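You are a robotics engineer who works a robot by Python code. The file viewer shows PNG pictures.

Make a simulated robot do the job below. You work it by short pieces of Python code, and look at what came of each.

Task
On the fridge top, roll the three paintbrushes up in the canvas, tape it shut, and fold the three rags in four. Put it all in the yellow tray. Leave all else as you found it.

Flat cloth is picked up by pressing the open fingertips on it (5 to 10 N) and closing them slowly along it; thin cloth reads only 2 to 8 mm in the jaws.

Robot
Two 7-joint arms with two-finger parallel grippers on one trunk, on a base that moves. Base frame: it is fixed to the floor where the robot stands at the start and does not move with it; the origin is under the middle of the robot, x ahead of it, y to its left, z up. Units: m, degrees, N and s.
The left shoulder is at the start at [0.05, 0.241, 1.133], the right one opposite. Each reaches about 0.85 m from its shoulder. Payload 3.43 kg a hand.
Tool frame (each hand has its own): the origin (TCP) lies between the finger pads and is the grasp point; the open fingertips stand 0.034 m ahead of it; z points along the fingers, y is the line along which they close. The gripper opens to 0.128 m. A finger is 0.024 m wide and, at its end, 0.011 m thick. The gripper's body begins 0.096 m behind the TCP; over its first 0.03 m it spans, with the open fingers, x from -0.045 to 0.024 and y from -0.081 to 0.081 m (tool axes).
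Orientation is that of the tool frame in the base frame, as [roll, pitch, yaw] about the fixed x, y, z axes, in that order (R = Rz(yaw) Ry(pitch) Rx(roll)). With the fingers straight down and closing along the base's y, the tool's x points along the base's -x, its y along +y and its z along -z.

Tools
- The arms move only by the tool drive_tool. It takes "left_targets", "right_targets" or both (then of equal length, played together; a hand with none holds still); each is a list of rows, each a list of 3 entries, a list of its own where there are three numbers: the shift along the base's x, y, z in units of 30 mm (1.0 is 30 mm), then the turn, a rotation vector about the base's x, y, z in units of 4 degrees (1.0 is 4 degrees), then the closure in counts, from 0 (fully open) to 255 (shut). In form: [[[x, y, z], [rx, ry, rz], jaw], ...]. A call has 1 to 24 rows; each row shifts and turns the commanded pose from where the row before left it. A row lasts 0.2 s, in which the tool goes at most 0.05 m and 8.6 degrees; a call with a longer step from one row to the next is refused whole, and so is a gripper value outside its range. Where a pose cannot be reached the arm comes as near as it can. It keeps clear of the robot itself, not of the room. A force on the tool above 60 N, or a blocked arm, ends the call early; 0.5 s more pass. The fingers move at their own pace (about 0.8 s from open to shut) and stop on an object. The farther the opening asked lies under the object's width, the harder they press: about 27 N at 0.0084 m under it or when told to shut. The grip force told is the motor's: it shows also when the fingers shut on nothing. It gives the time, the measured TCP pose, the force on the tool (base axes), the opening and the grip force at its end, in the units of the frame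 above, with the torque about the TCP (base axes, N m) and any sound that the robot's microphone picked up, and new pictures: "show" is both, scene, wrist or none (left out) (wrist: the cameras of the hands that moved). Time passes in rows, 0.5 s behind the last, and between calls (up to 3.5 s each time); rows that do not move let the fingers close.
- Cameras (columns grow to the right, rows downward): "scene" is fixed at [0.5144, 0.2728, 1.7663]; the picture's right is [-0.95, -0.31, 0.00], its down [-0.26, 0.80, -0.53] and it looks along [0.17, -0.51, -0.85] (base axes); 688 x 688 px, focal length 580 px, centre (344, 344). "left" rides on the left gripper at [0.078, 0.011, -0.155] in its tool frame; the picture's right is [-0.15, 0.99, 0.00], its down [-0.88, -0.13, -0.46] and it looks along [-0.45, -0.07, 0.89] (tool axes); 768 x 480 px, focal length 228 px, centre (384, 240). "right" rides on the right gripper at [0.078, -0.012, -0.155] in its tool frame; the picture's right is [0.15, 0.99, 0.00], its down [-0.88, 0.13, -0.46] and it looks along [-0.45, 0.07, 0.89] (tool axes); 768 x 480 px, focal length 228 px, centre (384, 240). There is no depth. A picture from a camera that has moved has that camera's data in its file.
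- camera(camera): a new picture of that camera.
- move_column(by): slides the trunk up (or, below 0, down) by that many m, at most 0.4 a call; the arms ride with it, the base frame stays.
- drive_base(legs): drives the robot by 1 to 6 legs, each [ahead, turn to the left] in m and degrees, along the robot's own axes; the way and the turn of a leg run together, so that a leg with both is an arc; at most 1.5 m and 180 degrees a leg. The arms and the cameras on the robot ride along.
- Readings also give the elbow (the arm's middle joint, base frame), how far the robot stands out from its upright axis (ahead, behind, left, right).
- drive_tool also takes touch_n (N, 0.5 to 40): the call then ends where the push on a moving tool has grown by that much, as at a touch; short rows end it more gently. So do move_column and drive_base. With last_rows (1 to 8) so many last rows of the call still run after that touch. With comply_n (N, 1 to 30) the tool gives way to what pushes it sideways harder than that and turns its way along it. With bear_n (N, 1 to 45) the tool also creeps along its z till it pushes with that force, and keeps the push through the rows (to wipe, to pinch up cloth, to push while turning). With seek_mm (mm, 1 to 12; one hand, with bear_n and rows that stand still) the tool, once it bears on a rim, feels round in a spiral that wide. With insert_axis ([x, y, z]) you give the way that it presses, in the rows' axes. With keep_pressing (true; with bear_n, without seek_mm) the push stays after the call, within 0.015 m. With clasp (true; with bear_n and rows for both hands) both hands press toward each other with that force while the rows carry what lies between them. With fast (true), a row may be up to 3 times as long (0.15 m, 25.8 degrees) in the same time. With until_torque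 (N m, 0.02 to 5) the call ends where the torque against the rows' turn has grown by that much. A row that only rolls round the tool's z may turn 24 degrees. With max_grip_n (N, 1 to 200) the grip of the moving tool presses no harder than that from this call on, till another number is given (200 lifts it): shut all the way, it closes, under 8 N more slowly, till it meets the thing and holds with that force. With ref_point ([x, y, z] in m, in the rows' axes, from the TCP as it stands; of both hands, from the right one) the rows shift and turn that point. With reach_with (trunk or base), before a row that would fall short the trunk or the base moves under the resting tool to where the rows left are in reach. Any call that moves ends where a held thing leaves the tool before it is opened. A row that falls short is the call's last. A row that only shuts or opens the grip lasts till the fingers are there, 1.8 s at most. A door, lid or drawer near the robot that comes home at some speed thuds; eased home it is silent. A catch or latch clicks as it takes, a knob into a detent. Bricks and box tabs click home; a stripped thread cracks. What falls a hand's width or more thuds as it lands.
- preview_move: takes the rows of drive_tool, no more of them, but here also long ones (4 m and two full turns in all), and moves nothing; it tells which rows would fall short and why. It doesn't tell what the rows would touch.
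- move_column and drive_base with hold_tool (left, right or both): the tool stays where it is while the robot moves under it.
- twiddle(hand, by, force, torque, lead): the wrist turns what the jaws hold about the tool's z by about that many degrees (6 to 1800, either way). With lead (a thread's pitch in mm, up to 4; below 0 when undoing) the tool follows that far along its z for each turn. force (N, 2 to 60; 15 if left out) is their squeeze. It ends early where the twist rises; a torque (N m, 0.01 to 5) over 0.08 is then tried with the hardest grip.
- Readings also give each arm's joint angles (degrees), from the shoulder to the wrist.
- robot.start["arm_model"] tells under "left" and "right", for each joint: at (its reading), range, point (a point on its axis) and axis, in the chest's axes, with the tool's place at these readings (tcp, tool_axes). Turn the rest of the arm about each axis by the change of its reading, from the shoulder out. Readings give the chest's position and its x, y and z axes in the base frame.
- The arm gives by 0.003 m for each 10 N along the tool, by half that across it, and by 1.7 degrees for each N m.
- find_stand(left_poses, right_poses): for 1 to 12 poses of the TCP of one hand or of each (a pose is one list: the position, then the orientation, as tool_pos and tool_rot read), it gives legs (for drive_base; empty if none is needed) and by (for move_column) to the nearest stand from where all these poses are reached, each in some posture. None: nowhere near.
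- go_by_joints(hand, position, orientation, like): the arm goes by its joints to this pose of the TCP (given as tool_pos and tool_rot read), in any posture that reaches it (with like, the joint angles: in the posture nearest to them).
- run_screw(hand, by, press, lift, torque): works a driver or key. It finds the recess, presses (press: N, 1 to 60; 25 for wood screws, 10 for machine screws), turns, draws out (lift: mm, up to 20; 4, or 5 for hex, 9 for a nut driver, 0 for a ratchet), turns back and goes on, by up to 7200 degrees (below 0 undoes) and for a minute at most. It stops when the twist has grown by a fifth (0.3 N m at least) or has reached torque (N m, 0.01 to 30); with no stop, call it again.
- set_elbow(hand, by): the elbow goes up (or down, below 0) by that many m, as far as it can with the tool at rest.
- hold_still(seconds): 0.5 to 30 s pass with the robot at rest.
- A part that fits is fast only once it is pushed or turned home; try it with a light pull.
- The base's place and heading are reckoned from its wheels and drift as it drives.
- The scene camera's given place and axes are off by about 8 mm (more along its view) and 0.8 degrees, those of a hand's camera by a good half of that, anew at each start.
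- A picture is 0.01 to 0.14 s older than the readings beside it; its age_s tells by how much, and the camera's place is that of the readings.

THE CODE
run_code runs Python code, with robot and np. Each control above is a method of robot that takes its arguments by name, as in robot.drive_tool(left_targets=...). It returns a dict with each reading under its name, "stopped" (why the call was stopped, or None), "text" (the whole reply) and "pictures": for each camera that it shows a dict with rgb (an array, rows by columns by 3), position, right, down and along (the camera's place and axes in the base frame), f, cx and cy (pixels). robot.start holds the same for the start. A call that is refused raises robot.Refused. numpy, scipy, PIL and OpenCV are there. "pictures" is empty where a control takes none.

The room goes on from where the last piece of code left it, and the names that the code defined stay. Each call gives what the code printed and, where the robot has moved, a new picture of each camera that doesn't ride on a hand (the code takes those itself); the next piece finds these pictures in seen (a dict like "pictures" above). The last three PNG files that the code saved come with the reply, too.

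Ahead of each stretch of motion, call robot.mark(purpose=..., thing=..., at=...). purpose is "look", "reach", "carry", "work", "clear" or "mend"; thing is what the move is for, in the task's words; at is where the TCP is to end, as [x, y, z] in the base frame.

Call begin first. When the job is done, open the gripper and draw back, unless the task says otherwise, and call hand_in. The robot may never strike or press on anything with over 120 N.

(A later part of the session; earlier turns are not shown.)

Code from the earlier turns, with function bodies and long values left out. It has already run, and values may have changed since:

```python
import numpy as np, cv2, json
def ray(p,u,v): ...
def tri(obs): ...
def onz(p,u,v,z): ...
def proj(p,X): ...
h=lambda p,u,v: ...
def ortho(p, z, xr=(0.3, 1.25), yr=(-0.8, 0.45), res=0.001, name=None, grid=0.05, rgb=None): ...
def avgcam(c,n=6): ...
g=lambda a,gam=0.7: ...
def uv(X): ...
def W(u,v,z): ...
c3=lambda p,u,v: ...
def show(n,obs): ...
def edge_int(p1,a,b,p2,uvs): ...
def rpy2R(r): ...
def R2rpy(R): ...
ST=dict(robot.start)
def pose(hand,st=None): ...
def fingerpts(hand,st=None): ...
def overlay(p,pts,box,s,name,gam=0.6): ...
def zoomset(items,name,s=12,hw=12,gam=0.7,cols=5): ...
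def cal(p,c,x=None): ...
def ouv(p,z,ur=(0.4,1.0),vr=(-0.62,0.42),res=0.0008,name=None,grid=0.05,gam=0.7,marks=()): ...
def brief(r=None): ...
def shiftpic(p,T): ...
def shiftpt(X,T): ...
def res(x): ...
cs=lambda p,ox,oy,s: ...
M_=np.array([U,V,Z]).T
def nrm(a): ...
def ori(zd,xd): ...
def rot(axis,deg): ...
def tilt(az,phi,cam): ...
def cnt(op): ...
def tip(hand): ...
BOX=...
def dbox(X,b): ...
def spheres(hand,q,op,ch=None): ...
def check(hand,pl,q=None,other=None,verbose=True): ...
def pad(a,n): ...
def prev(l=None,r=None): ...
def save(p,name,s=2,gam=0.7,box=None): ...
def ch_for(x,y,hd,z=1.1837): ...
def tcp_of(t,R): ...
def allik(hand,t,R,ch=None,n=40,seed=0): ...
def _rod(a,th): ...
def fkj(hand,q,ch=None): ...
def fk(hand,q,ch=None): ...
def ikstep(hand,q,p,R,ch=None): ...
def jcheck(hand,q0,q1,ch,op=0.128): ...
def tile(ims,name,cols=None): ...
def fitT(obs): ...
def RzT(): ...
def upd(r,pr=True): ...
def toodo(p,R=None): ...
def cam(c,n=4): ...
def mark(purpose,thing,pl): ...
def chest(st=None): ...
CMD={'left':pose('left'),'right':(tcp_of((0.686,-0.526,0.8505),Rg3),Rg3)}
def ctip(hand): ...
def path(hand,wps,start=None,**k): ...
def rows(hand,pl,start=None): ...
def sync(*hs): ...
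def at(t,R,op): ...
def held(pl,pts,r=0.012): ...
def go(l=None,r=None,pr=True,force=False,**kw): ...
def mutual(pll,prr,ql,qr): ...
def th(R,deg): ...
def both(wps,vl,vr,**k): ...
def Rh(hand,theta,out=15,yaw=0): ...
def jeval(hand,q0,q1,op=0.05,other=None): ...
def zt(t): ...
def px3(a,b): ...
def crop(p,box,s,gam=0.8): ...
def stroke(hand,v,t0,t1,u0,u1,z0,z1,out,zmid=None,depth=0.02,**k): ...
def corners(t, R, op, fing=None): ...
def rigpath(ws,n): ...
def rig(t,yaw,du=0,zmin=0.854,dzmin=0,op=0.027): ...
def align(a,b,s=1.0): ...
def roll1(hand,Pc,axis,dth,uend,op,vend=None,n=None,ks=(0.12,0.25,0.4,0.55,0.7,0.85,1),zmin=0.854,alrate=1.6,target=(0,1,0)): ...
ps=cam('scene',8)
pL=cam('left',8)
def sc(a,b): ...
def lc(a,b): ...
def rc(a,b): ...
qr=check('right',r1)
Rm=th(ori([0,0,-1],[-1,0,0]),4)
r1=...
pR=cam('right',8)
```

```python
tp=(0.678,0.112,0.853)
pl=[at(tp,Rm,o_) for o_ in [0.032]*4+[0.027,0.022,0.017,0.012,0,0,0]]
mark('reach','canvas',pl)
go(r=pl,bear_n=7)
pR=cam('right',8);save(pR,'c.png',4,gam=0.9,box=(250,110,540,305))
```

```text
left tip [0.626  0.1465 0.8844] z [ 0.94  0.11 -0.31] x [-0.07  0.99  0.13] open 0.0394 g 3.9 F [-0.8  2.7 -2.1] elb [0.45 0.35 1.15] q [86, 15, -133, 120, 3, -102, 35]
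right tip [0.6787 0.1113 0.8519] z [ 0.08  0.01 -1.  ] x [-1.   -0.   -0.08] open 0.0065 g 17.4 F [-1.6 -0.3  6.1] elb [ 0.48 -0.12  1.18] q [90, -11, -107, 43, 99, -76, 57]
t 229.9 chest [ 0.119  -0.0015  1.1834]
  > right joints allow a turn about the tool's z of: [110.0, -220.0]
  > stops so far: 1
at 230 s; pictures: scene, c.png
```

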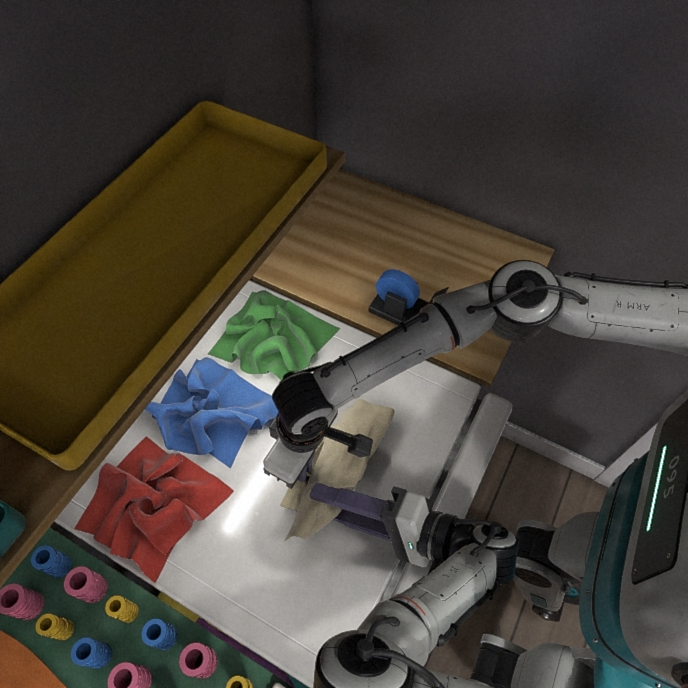

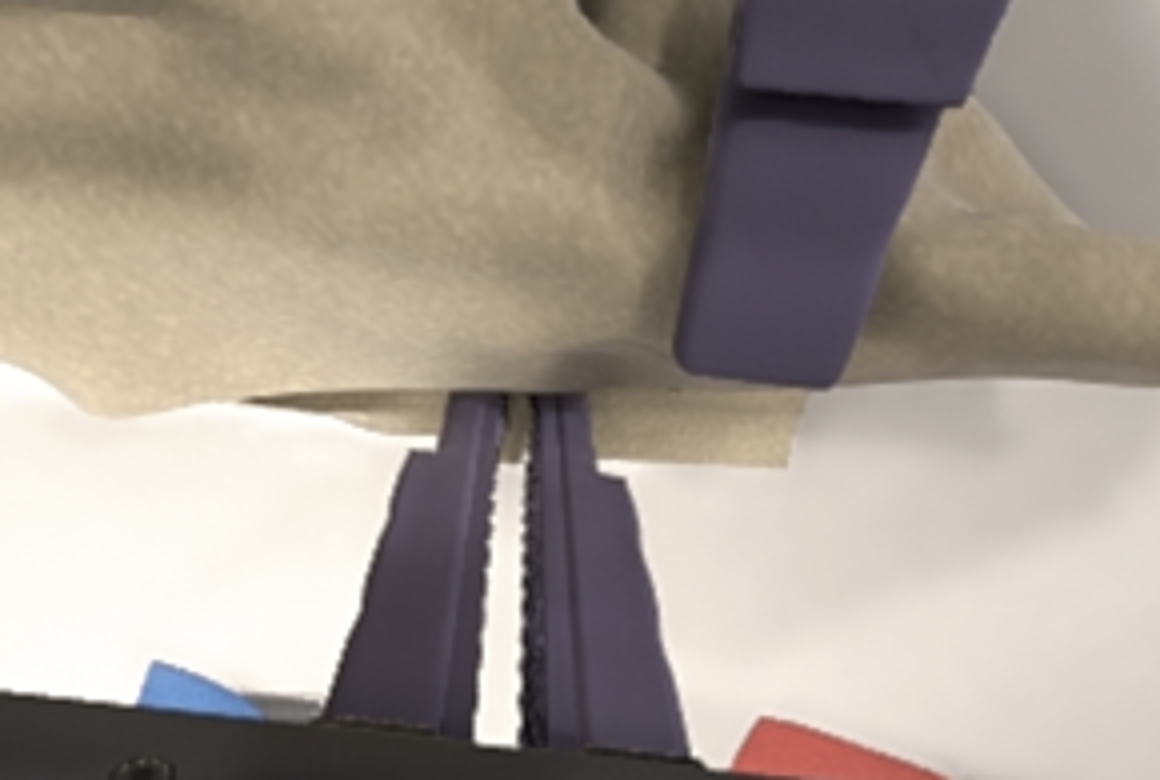

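```python
tL,RL=ctip('left');Ru=M_.T@RL;yup=Ru[:,1]*np.sign(Ru[2,1]);zL=Ru[:,2]
t1=tL+0.0075*yup
l1=[at(tL+0.004*yup,RL,0.05),at(t1,RL,0.056),at(t1,RL,0.056)]
l2=path('left',[(t1+[-0.035,0.004,0.001],Rh('left',68,-2),0.056),(t1+[-0.075,0.012,0.010],Rh('left',62,5),0.056),((0.535,0.19,0.935),Rh('left',50,12),0.05)],start=(t1,RL,0.056),vmax=0.018)
ql=check('left',l1+l2);mutual(l1+l2,[(*CMD['right'],0.0)],ql,[np.array(ST['right_joint angles'],float)])
print([round(corners(M_.T@(p+0.034*R[:,2]),R,j)[:,2].min(),3) for p,R,j in l1+l2])
mark('clear','canvas with the paintbrushes',l2)
go(l=l1+l2)
ps=cam('scene',8);pL=cam('left',8);pR=cam('right',8)
save(pR,'c.png',2.5,gam=0.9,box=(170,20,600,305));save(pL,'b.png',4,gam=0.8,box=(290,90,520,305));crop(ps,(270,385,410,575),6).save('a.png')
```

```text
left 13 rows err 0.0613 q_end [113, 53, -139, 144, 12, -64, 25] elb [0.33 0.51 1.25] wrist [0.36 0.26 1.1 ]
   near: {'fridge': (0.013, 'body', 0), 'roll': (0.018, 'fing', 1)}
   mutual (0.038, 'body', 'cam', 1)
[np.float64(0.853), np.float64(0.854), np.float64(0.854), np.float64(0.854), np.float64(0.855), np.float64(0.856), np.float64(0.859), np.float64(0.862), np.float64(0.868), np.float64(0.877), np.float64(0.889), np.float64(0.9), np.float64(0.906)]
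PREVIEW: left hand would fall short: row 10, 11, 12, 13 (row 10: joint 4 at its end (1 is at the shoulder); short by 0.007 m and 2.0 degrees; the last pose is in reach with the trunk moved by -0.25 m; with reach_with the robot looks for a place from which the rows are in reach)
Traceback (most recent call last):
  File "code115", line 8, in <module>
    go(l=l1+l2)
    ~~^^^^^^^^^
  File "code43", line 10, in go
    if not force: raise RuntimeError('would fall short')
                  ^^^^^^^^^^^^^^^^^^^^^^^^^^^^^^^^^^^^^^
RuntimeError: would fall short
at 230 s; pictures: scene
```

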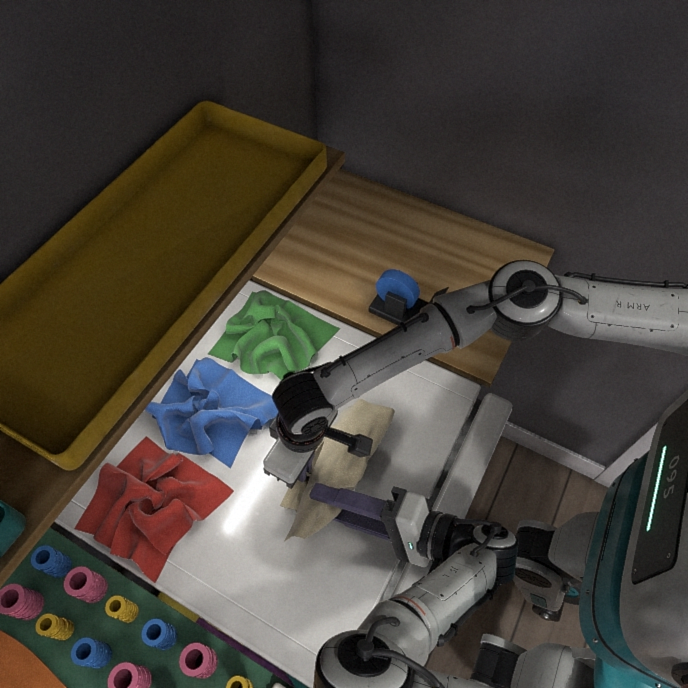

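```python
l2=path('left',[(t1+[-0.035,0.004,0.001],Rh('left',68,-2),0.056),(t1+[-0.064,0.016,0.004],Rh('left',62,3),0.056),((0.56,0.21,0.91),Rh('left',42,12),0.05),((0.565,0.25,0.93),Rh('left',25,20),0.05)],start=(t1,RL,0.056),vmax=0.02)
ql=check('left',l1+l2);mutual(l1+l2,[(*CMD['right'],0.0)],ql,[np.array(ST['right_joint angles'],float)])
print([float(round(corners(M_.T@(p+0.034*R[:,2]),R,j)[:,2].min(),3)) for p,R,j in l1+l2])
mark('clear','canvas with the paintbrushes',l2)
go(l=l1+l2)
ps=cam('scene',8);pL=cam('left',8);pR=cam('right',8)
save(pR,'c.png',2.5,gam=0.9,box=(170,20,600,305));save(pL,'b.png',4,gam=0.8,box=(290,90,520,305));crop(ps,(270,385,410,575),6).save('a.png')
```

```text
left 14 rows err 0.0001 q_end [132, 62, -145, 125, 89, -36, -40] elb [0.26 0.54 1.28] wrist [0.46 0.34 1.16]
   near: {'fridge': (0.013, 'body', 0), 'roll': (0.018, 'fing', 1)}
   mutual (0.038, 'body', 'cam', 1)
[0.853, 0.854, 0.854, 0.854, 0.855, 0.857, 0.86, 0.864, 0.872, 0.88, 0.889, 0.899, 0.907, 0.911]
left tip [0.5644 0.2504 0.9307] z [ 0.4  -0.34 -0.85] x [ 0.14  0.94 -0.31] open 0.0504 g 0.1 F [-1.7 -0.9  0.9] elb [0.25 0.55 1.23] q [116, 69, -124, 126, 85, -46, -41]
right tip [0.6787 0.1113 0.8519] z [ 0.08  0.01 -1.  ] x [-1.   -0.   -0.08] open 0.0065 g 16.6 F [-1.1 -0.6  4.6] elb [ 0.48 -0.12  1.18] q [90, -11, -107, 43, 99, -76, 57]
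t 233.3 chest [ 0.1189 -0.0015  1.1826]
  > left joints allow a turn about the tool's z of: [130.0, -210.0]
  > stops so far: 1
at 234 s; pictures: scene, c.png, b.png, a.png
```

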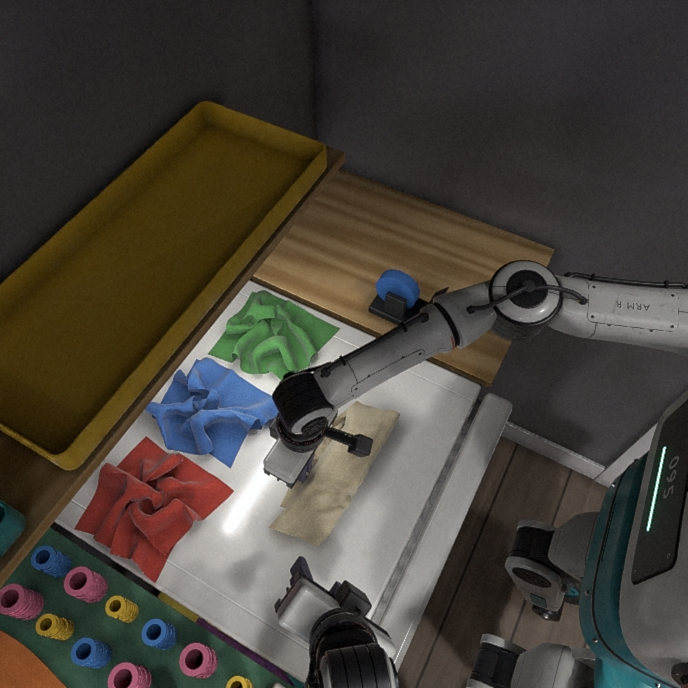

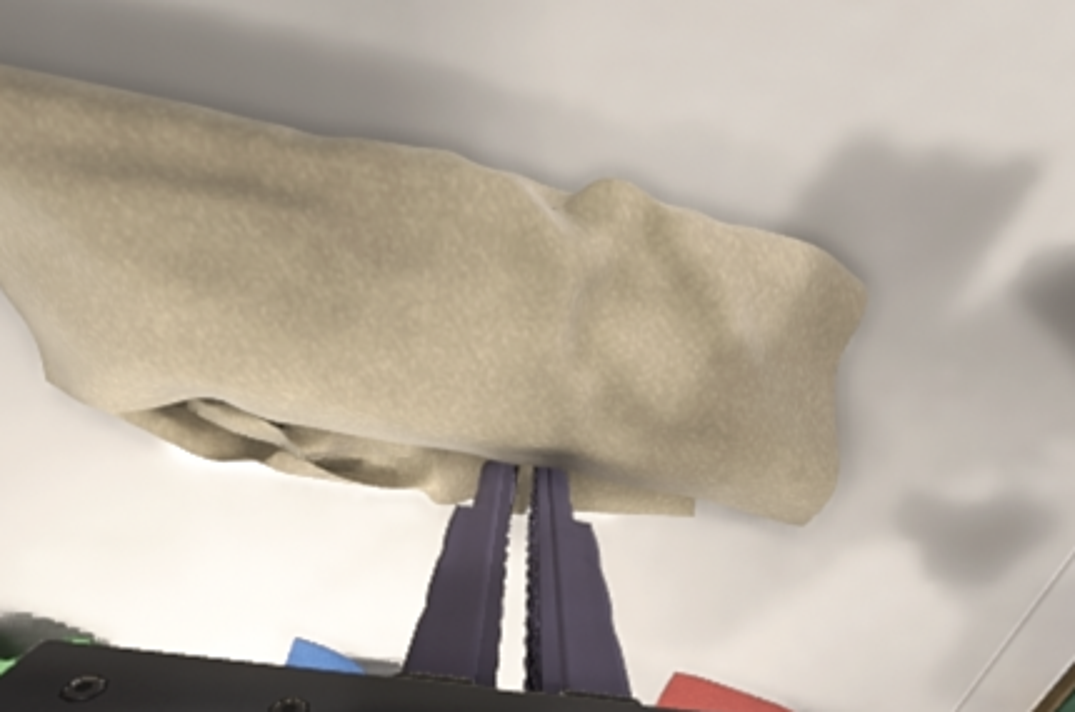

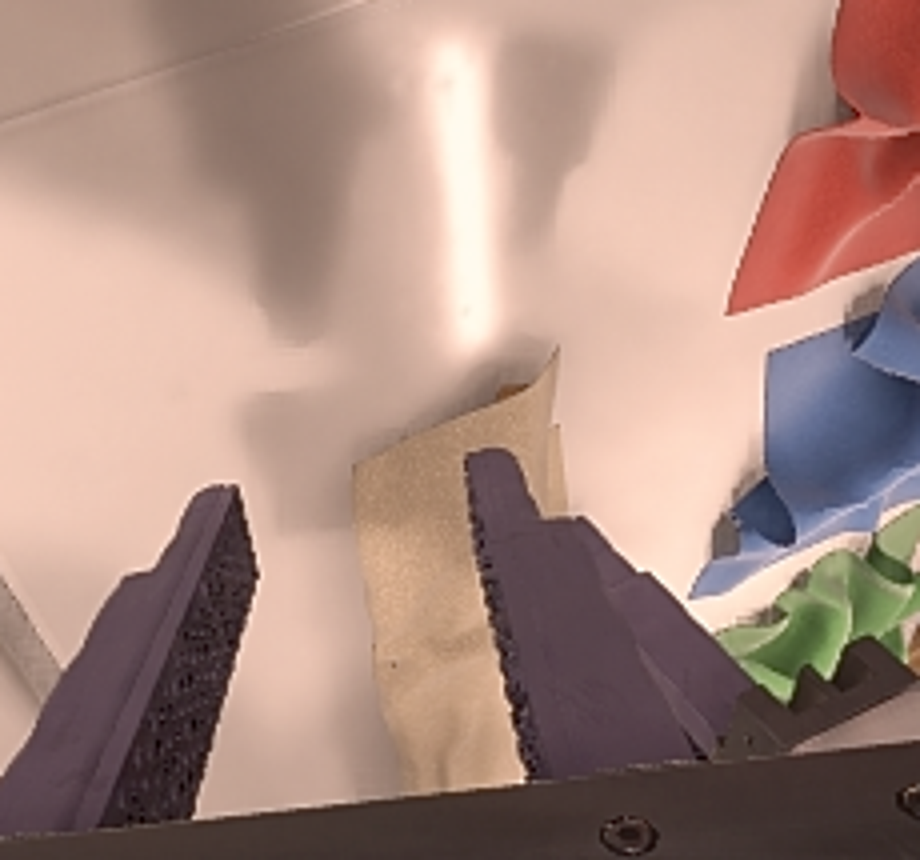

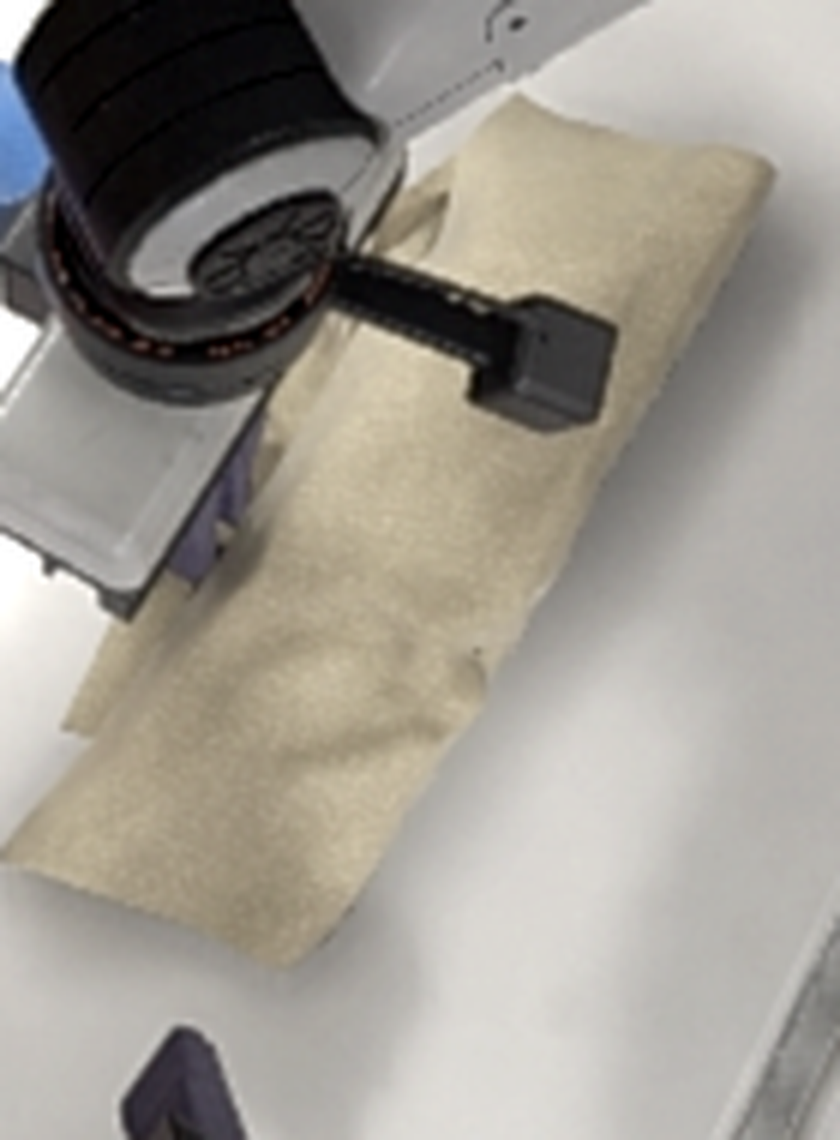

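```python
sync('right')
Rm2=th(ori([0,0,-1],[-1,0,0]),20)
r1=path('right',[((0.678,0.11,0.875),Rm,0),((0.662,0.105,0.925),th(ori([0,0,-1],[-1,0,0]),12),0),((0.655,0.10,0.965),Rm2,0)],vmax=0.012)
qr=check('right',r1)
mark('mend','canvas',r1)
go(r=r1)
ps=cam('scene',8);pL=cam('left',8);pR=cam('right',8)
save(pR,'c.png',2.5,gam=0.9,box=(170,20,600,305));save(pL,'b.png',3,gam=0.8,box=(250,90,620,305));crop(ps,(270,385,430,595),5).save('a.png')
```

```text
right 12 rows err 0.0002 q_end [108, 0, -107, 79, 92, -74, 81] elb [ 0.48 -0.18  1.27] wrist [0.56 0.1  1.22]
   near: {'roll': (0.022, 'fing', 0)}
left tip [0.5642 0.2505 0.9301] z [ 0.4  -0.34 -0.85] x [ 0.14  0.94 -0.31] open 0.0504 g 0.1 F [-1.1 -0.5  0.4] elb [0.25 0.55 1.23] q [116, 69, -124, 126, 85, -46, -41]
right tip [0.6546 0.1003 0.9627] z [ 0.34 -0.   -0.94] x [-0.94  0.01 -0.34] open 0.0063 g 16.0 F [-0.7 -1.3 -1.3] elb [ 0.48 -0.18  1.27] q [107, 0, -106, 78, 91, -75, 82]
t 236.6 chest [ 0.1193 -0.0015  1.1829]
  > right joints allow a turn about the tool's z of: [90.0, -250.0]
  > stops so far: 1
at 237 s; pictures: scene, c.png, b.png, a.png
```

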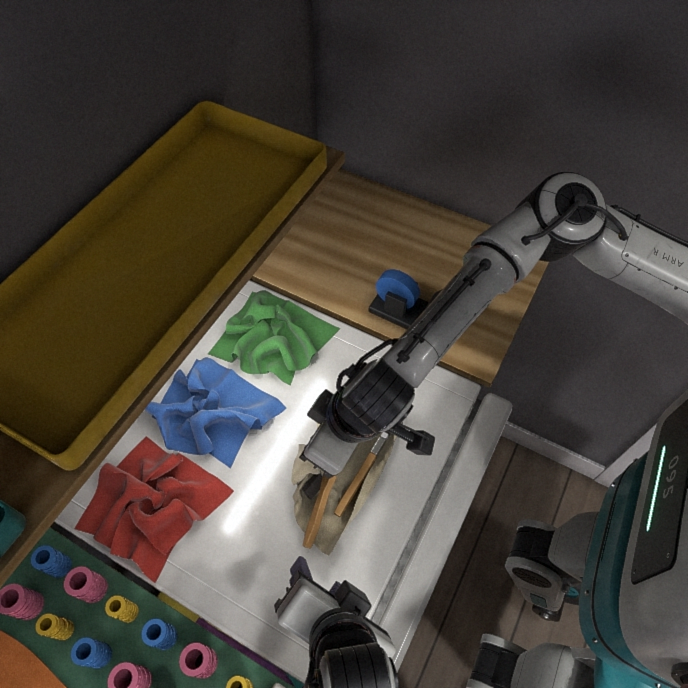

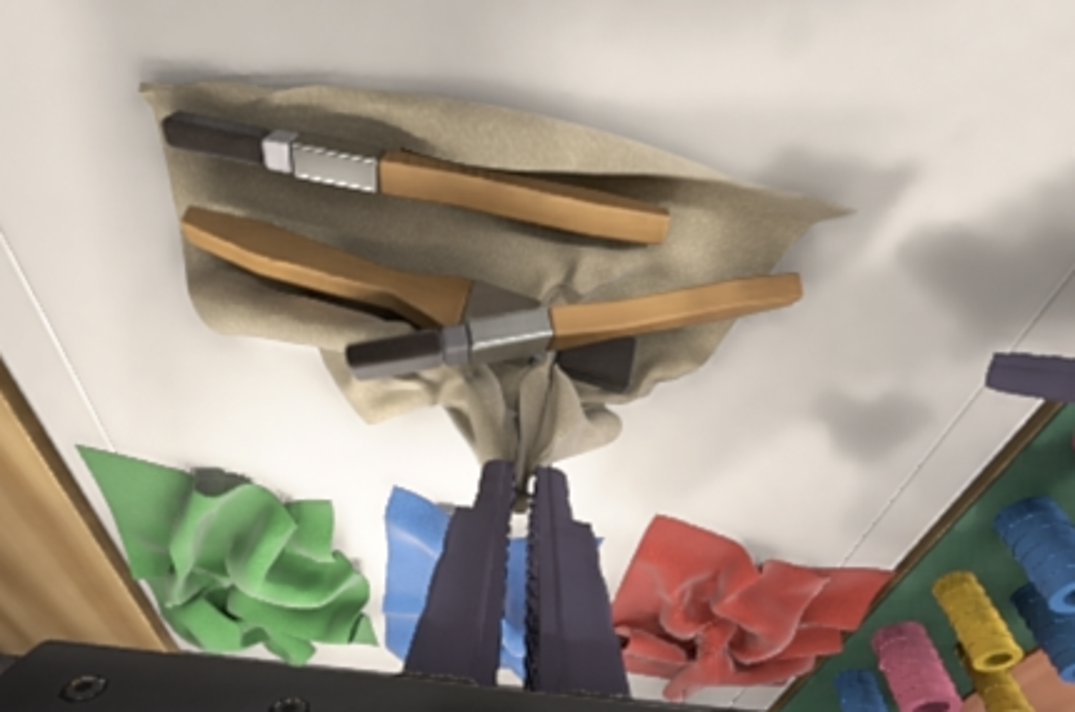

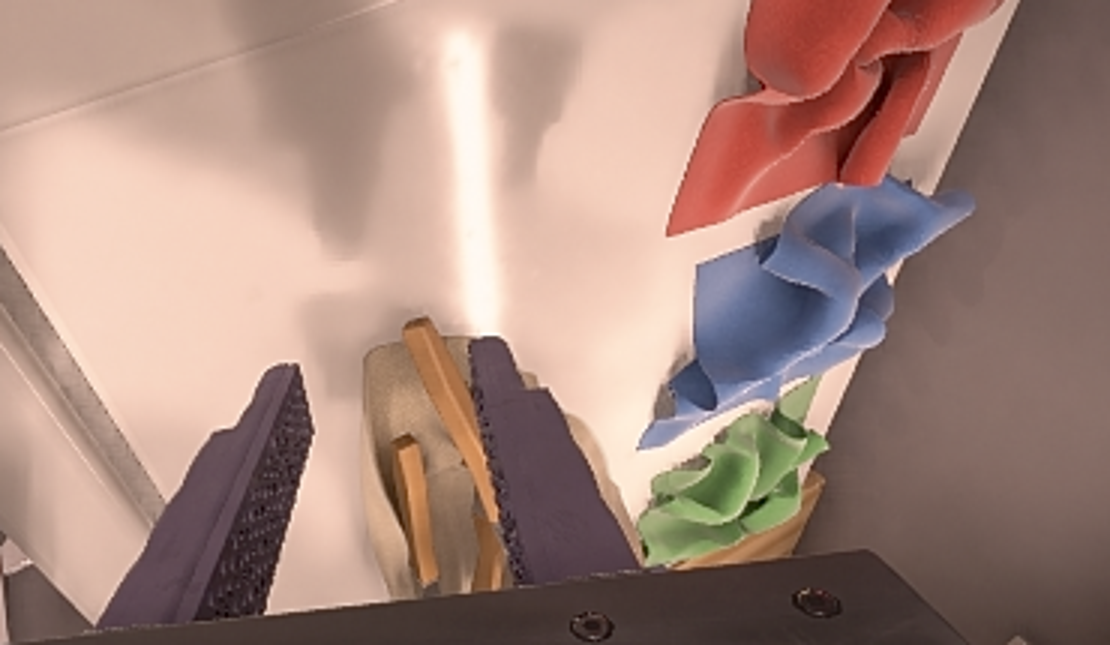

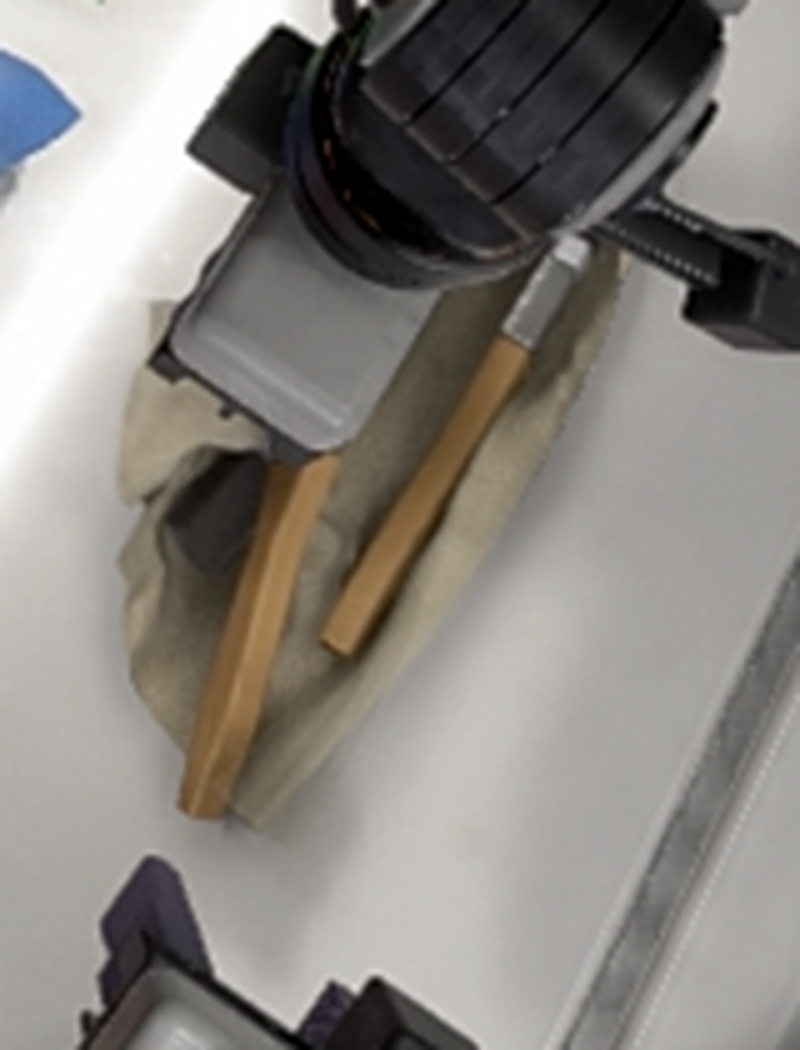

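```python
Rm3=th(ori([0,0,-1],[-1,0,0]),24)
r1=path('right',[((0.690,0.10,0.93),Rm2,0),((0.722,0.098,0.89),Rm3,0),((0.738,0.097,0.862),Rm3,0)],vmax=0.014)
qr=check('right',r1)
mark('mend','canvas',r1)
go(r=r1)
ps=cam('scene',8);pL=cam('left',8);pR=cam('right',8)
save(pR,'c.png',2.5,gam=0.9,box=(150,0,600,305));save(pL,'b.png',3,gam=0.8,box=(250,90,620,305));crop(ps,(250,385,430,595),5).save('a.png')
```

```text
right 12 rows err 0.0002 q_end [94, -5, -113, 59, 81, -64, 73] elb [ 0.49 -0.15  1.19] wrist [0.63 0.1  1.11]
   near: {'rags': (0.038, 'fing', 11), 'roll': (0.045, 'fing', 11)}
left tip [0.5642 0.2505 0.9301] z [ 0.4  -0.34 -0.85] x [ 0.14  0.94 -0.31] open 0.0504 g 0.0 F [-1.4 -0.6  0.4] elb [0.25 0.55 1.23] q [116, 69, -124, 126, 85, -46, -41]
right tip [0.7379 0.098  0.8596] z [ 0.41 -0.   -0.91] x [-0.91  0.   -0.41] open 0.0063 g 16.7 F [-1.9 -1.6  1.2] elb [ 0.48 -0.15  1.19] q [94, -6, -114, 58, 82, -63, 73]
t 239.8 chest [ 0.1193 -0.0014  1.1823]
  > right joints allow a turn about the tool's z of: [100.0, -240.0]
  > stops so far: 1
at 240 s; pictures: scene, c.png, b.png, a.png
```

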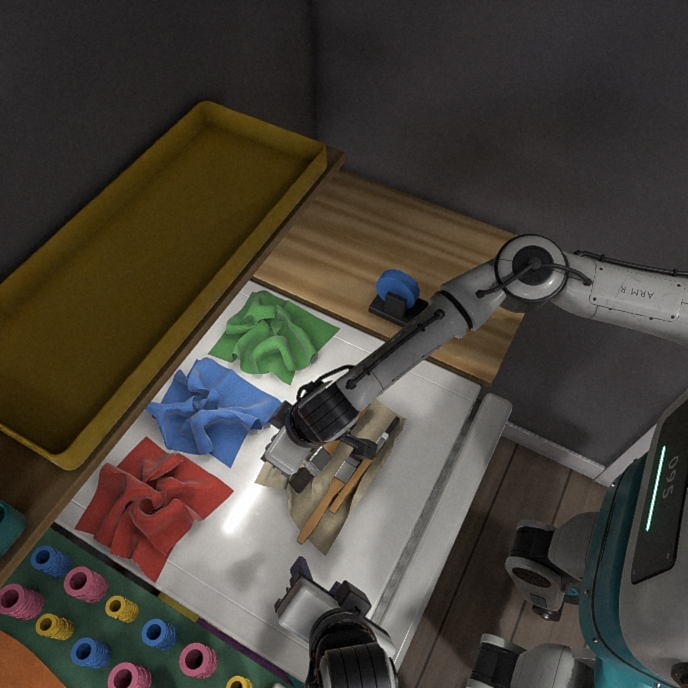

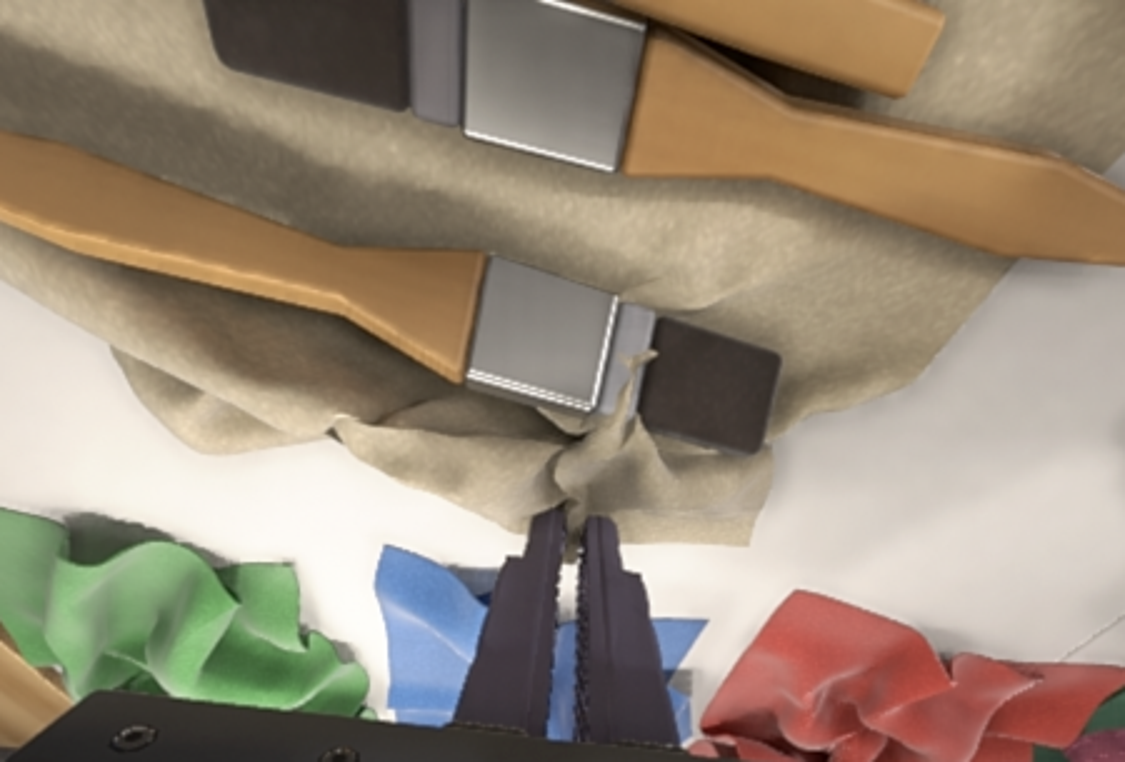

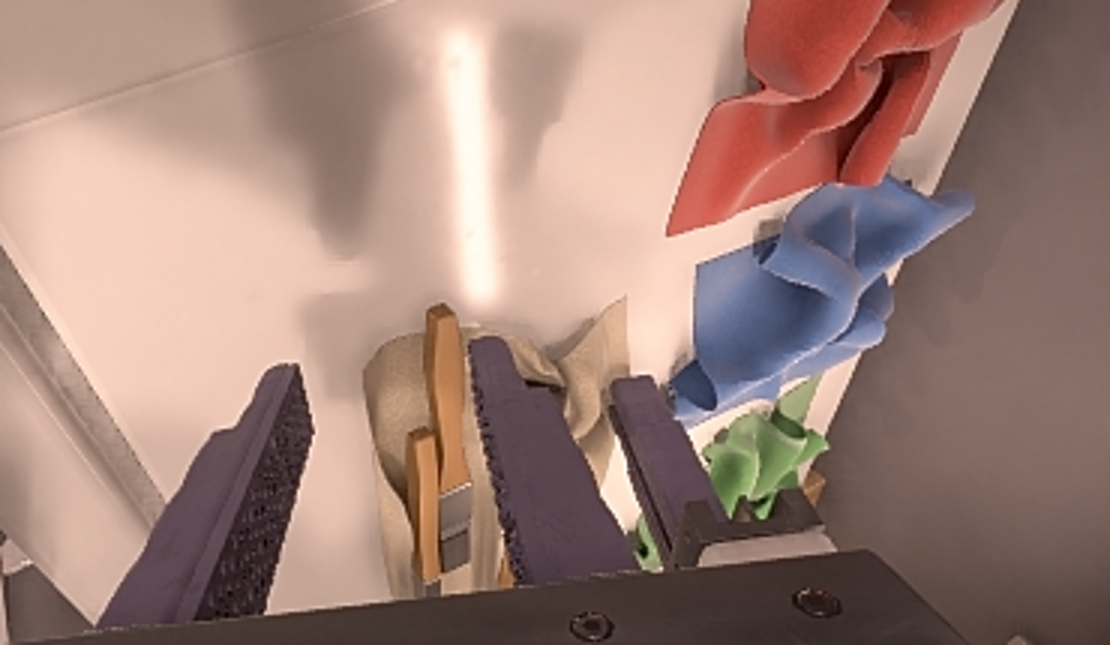

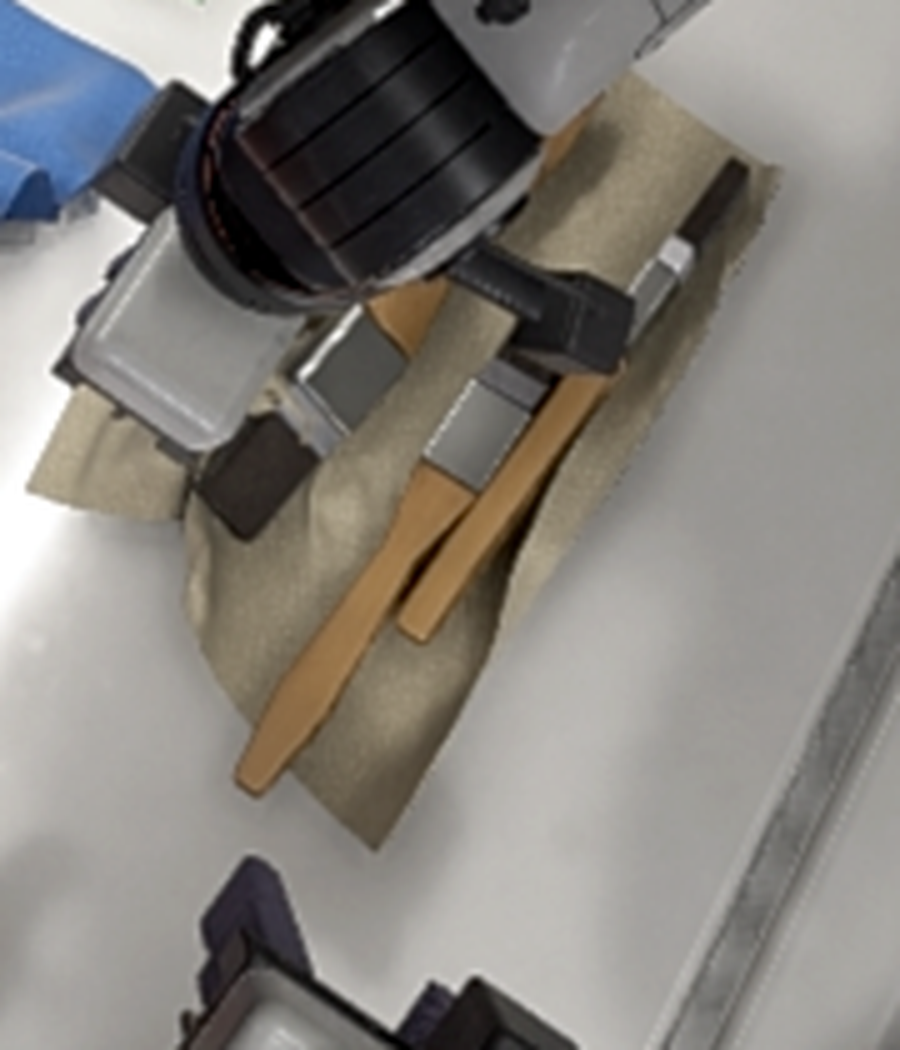

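```python
import inspect
ps=cam('scene',3); pl_=cam('left',3); pr_=cam('right',3)
print(tip('left'),tip('right'))
crop(ps,(200,150,520,470),3,0.8).save('a.png')
save(pl_,'b.png',1.5,0.8); save(pr_,'c.png',1.5,0.8)
```

```text
(array([0.56422332, 0.25050138, 0.9300528 ]), array([[ 0.31144304,  0.89152735,  0.32891066],
       [ 0.8980442 , -0.16297412, -0.40860256],
       [-0.31067643,  0.42263273, -0.85138812]])) (array([0.73789159, 0.0979589 , 0.85961537]), array([[-8.98278671e-01,  1.86123137e-01,  3.98062315e-01],
       [ 1.70163814e-01,  9.82526426e-01, -7.54062232e-02],
       [-4.05141587e-01, -5.13478149e-16, -9.14253955e-01]]))
at 244 s; pictures: a.png, b.png, c.png
```

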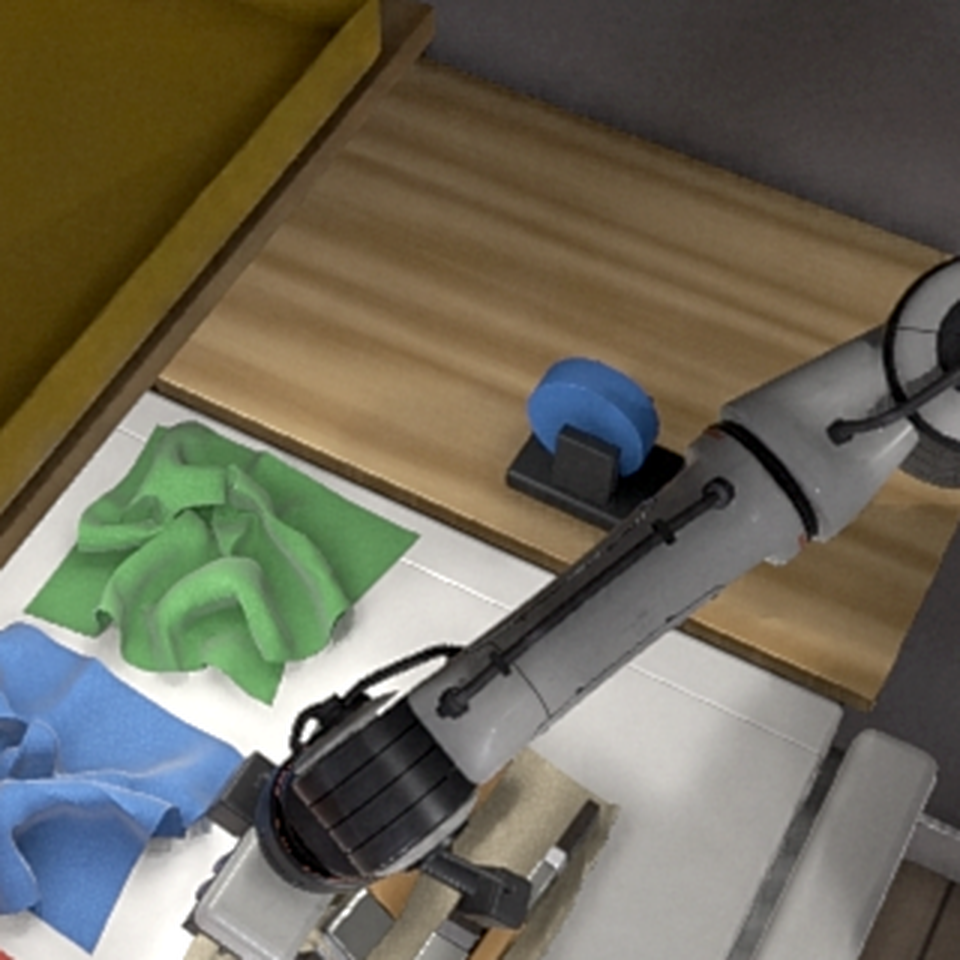

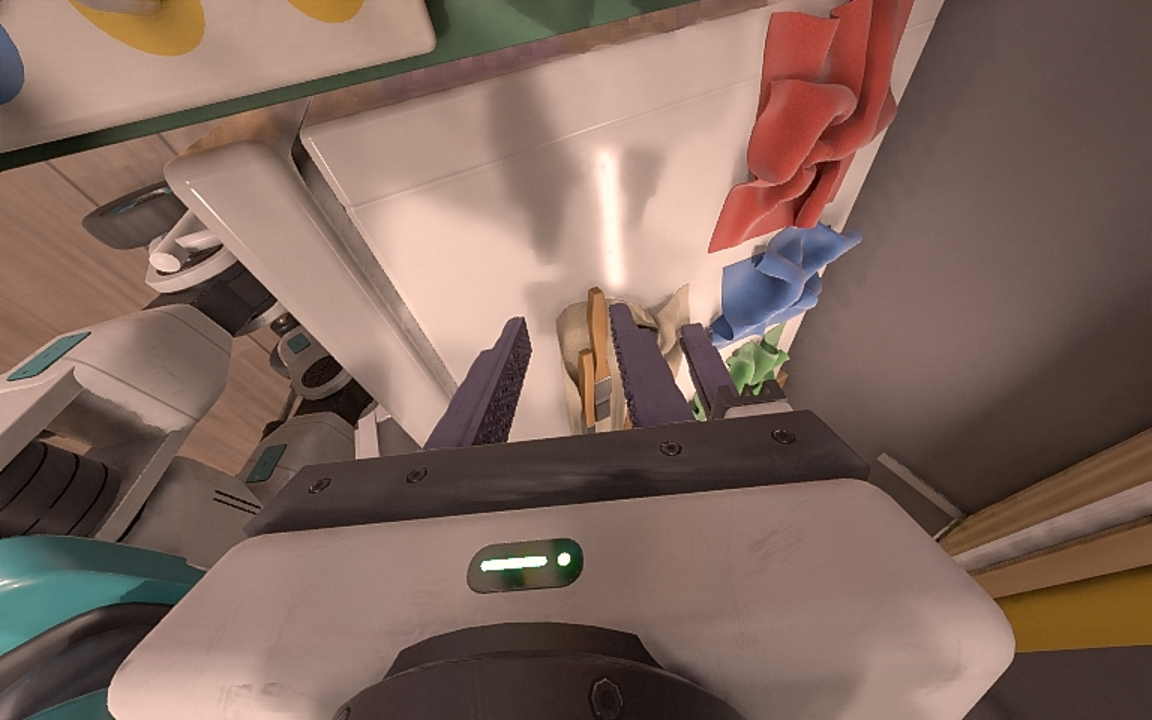

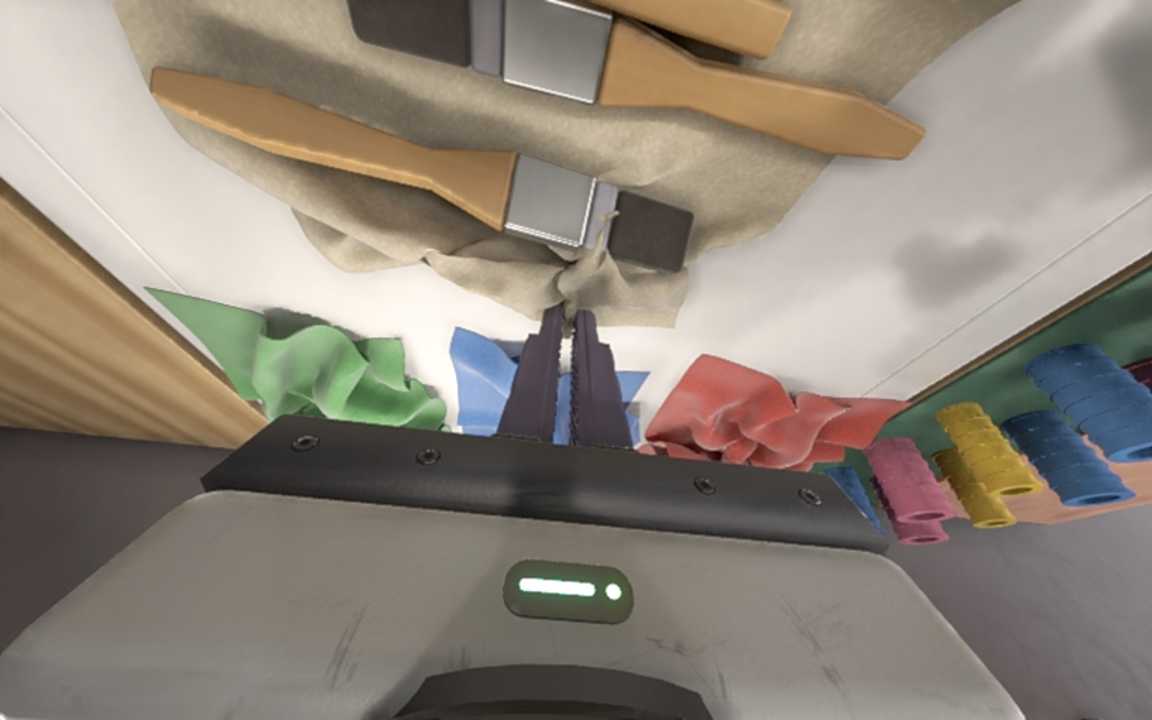

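```python
crop(pr_,(320,80,480,230),7,0.8).save('a.png')
ouv(pr_,0.853,(0.52,0.80),(-0.10,0.28),0.0004,'b.png',0.02,0.8)
ouv(ps,0.851,(0.46,0.82),(-0.12,0.32),0.0005,'c.png',0.02,0.8)
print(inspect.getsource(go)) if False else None
```

```text
at 244 s; pictures: a.png, b.png, c.png
```

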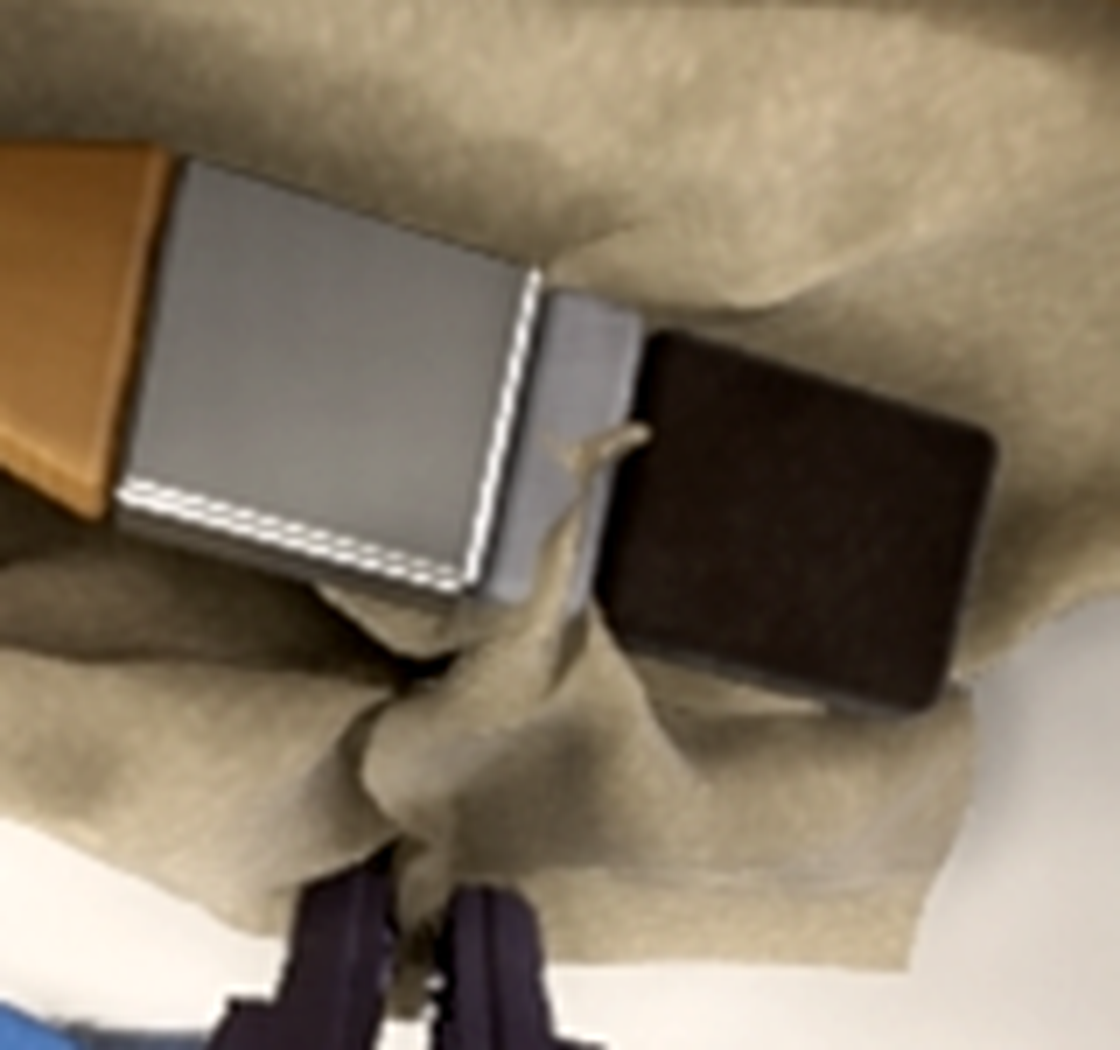

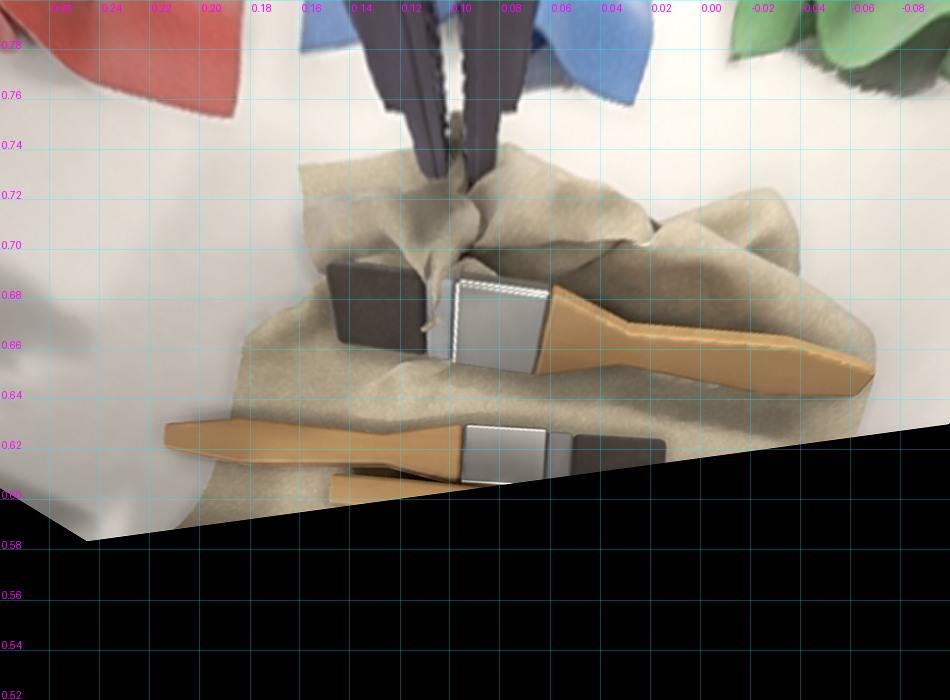

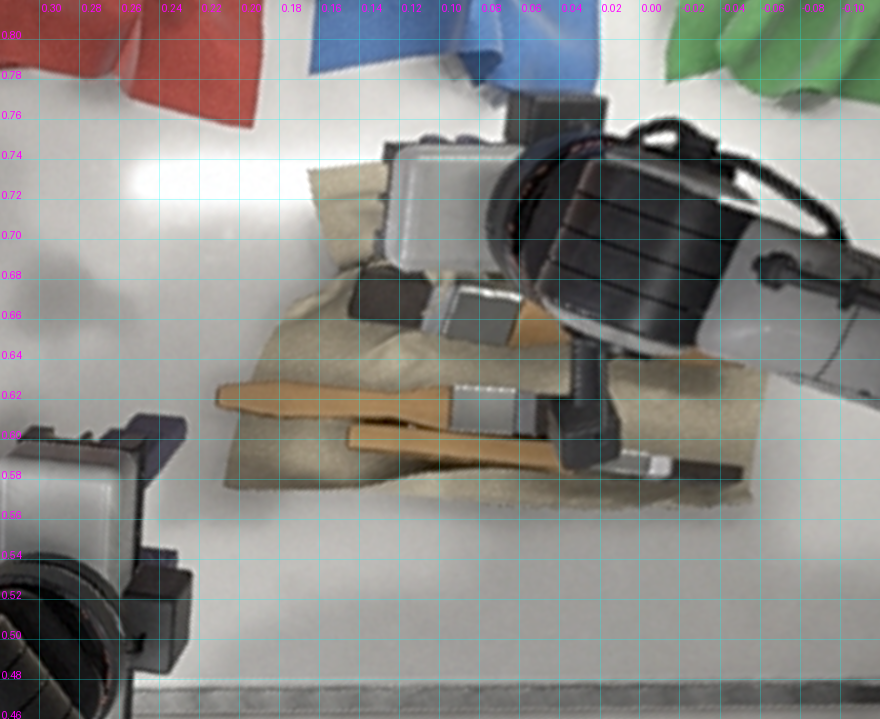

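```python
crop(ps,(270,420,370,520),10,0.7).save('a.png')
crop(pl_,(350,170,510,310),7,0.8).save('b.png')
print(BOX)
```

```text
{'shelf': ([0.8, -0.26, 1.155], [1.1, 1.0, 1.177]), 'traywall': ([0.811, -0.222, 1.17], [0.82, 0.325, 1.22]), 'wall': ([-1, -1, 0], [2, -0.557, 3]), 'back': ([1.025, -1, 0], [2, 2, 3]), 'fridge': ([0.41, -0.19, 0], [1.1, 0.37, 0.846]), 'side': ([0.465, -0.56, 0.8], [1.1, -0.19, 0.843]), 'disp': ([0.65, -0.295, 0.8], [0.74, -0.22, 0.95]), 'tape': ([0.575, -0.295, 0.8], [0.65, -0.22, 0.97]), 'pegs': ([0.17, 0.385, 0], [1.0, 0.6, 0.915]), 'teal': ([0.81, 0.38, 1.17], [1.03, 0.8, 1.28]), 'rags': ([0.755, -0.175, 0.8], [1.0, 0.37, 0.892]), 'roll': ([0.59, -0.06, 0.8], [0.665, 0.22, 0.885])}
at 244 s; pictures: a.png, b.png
```

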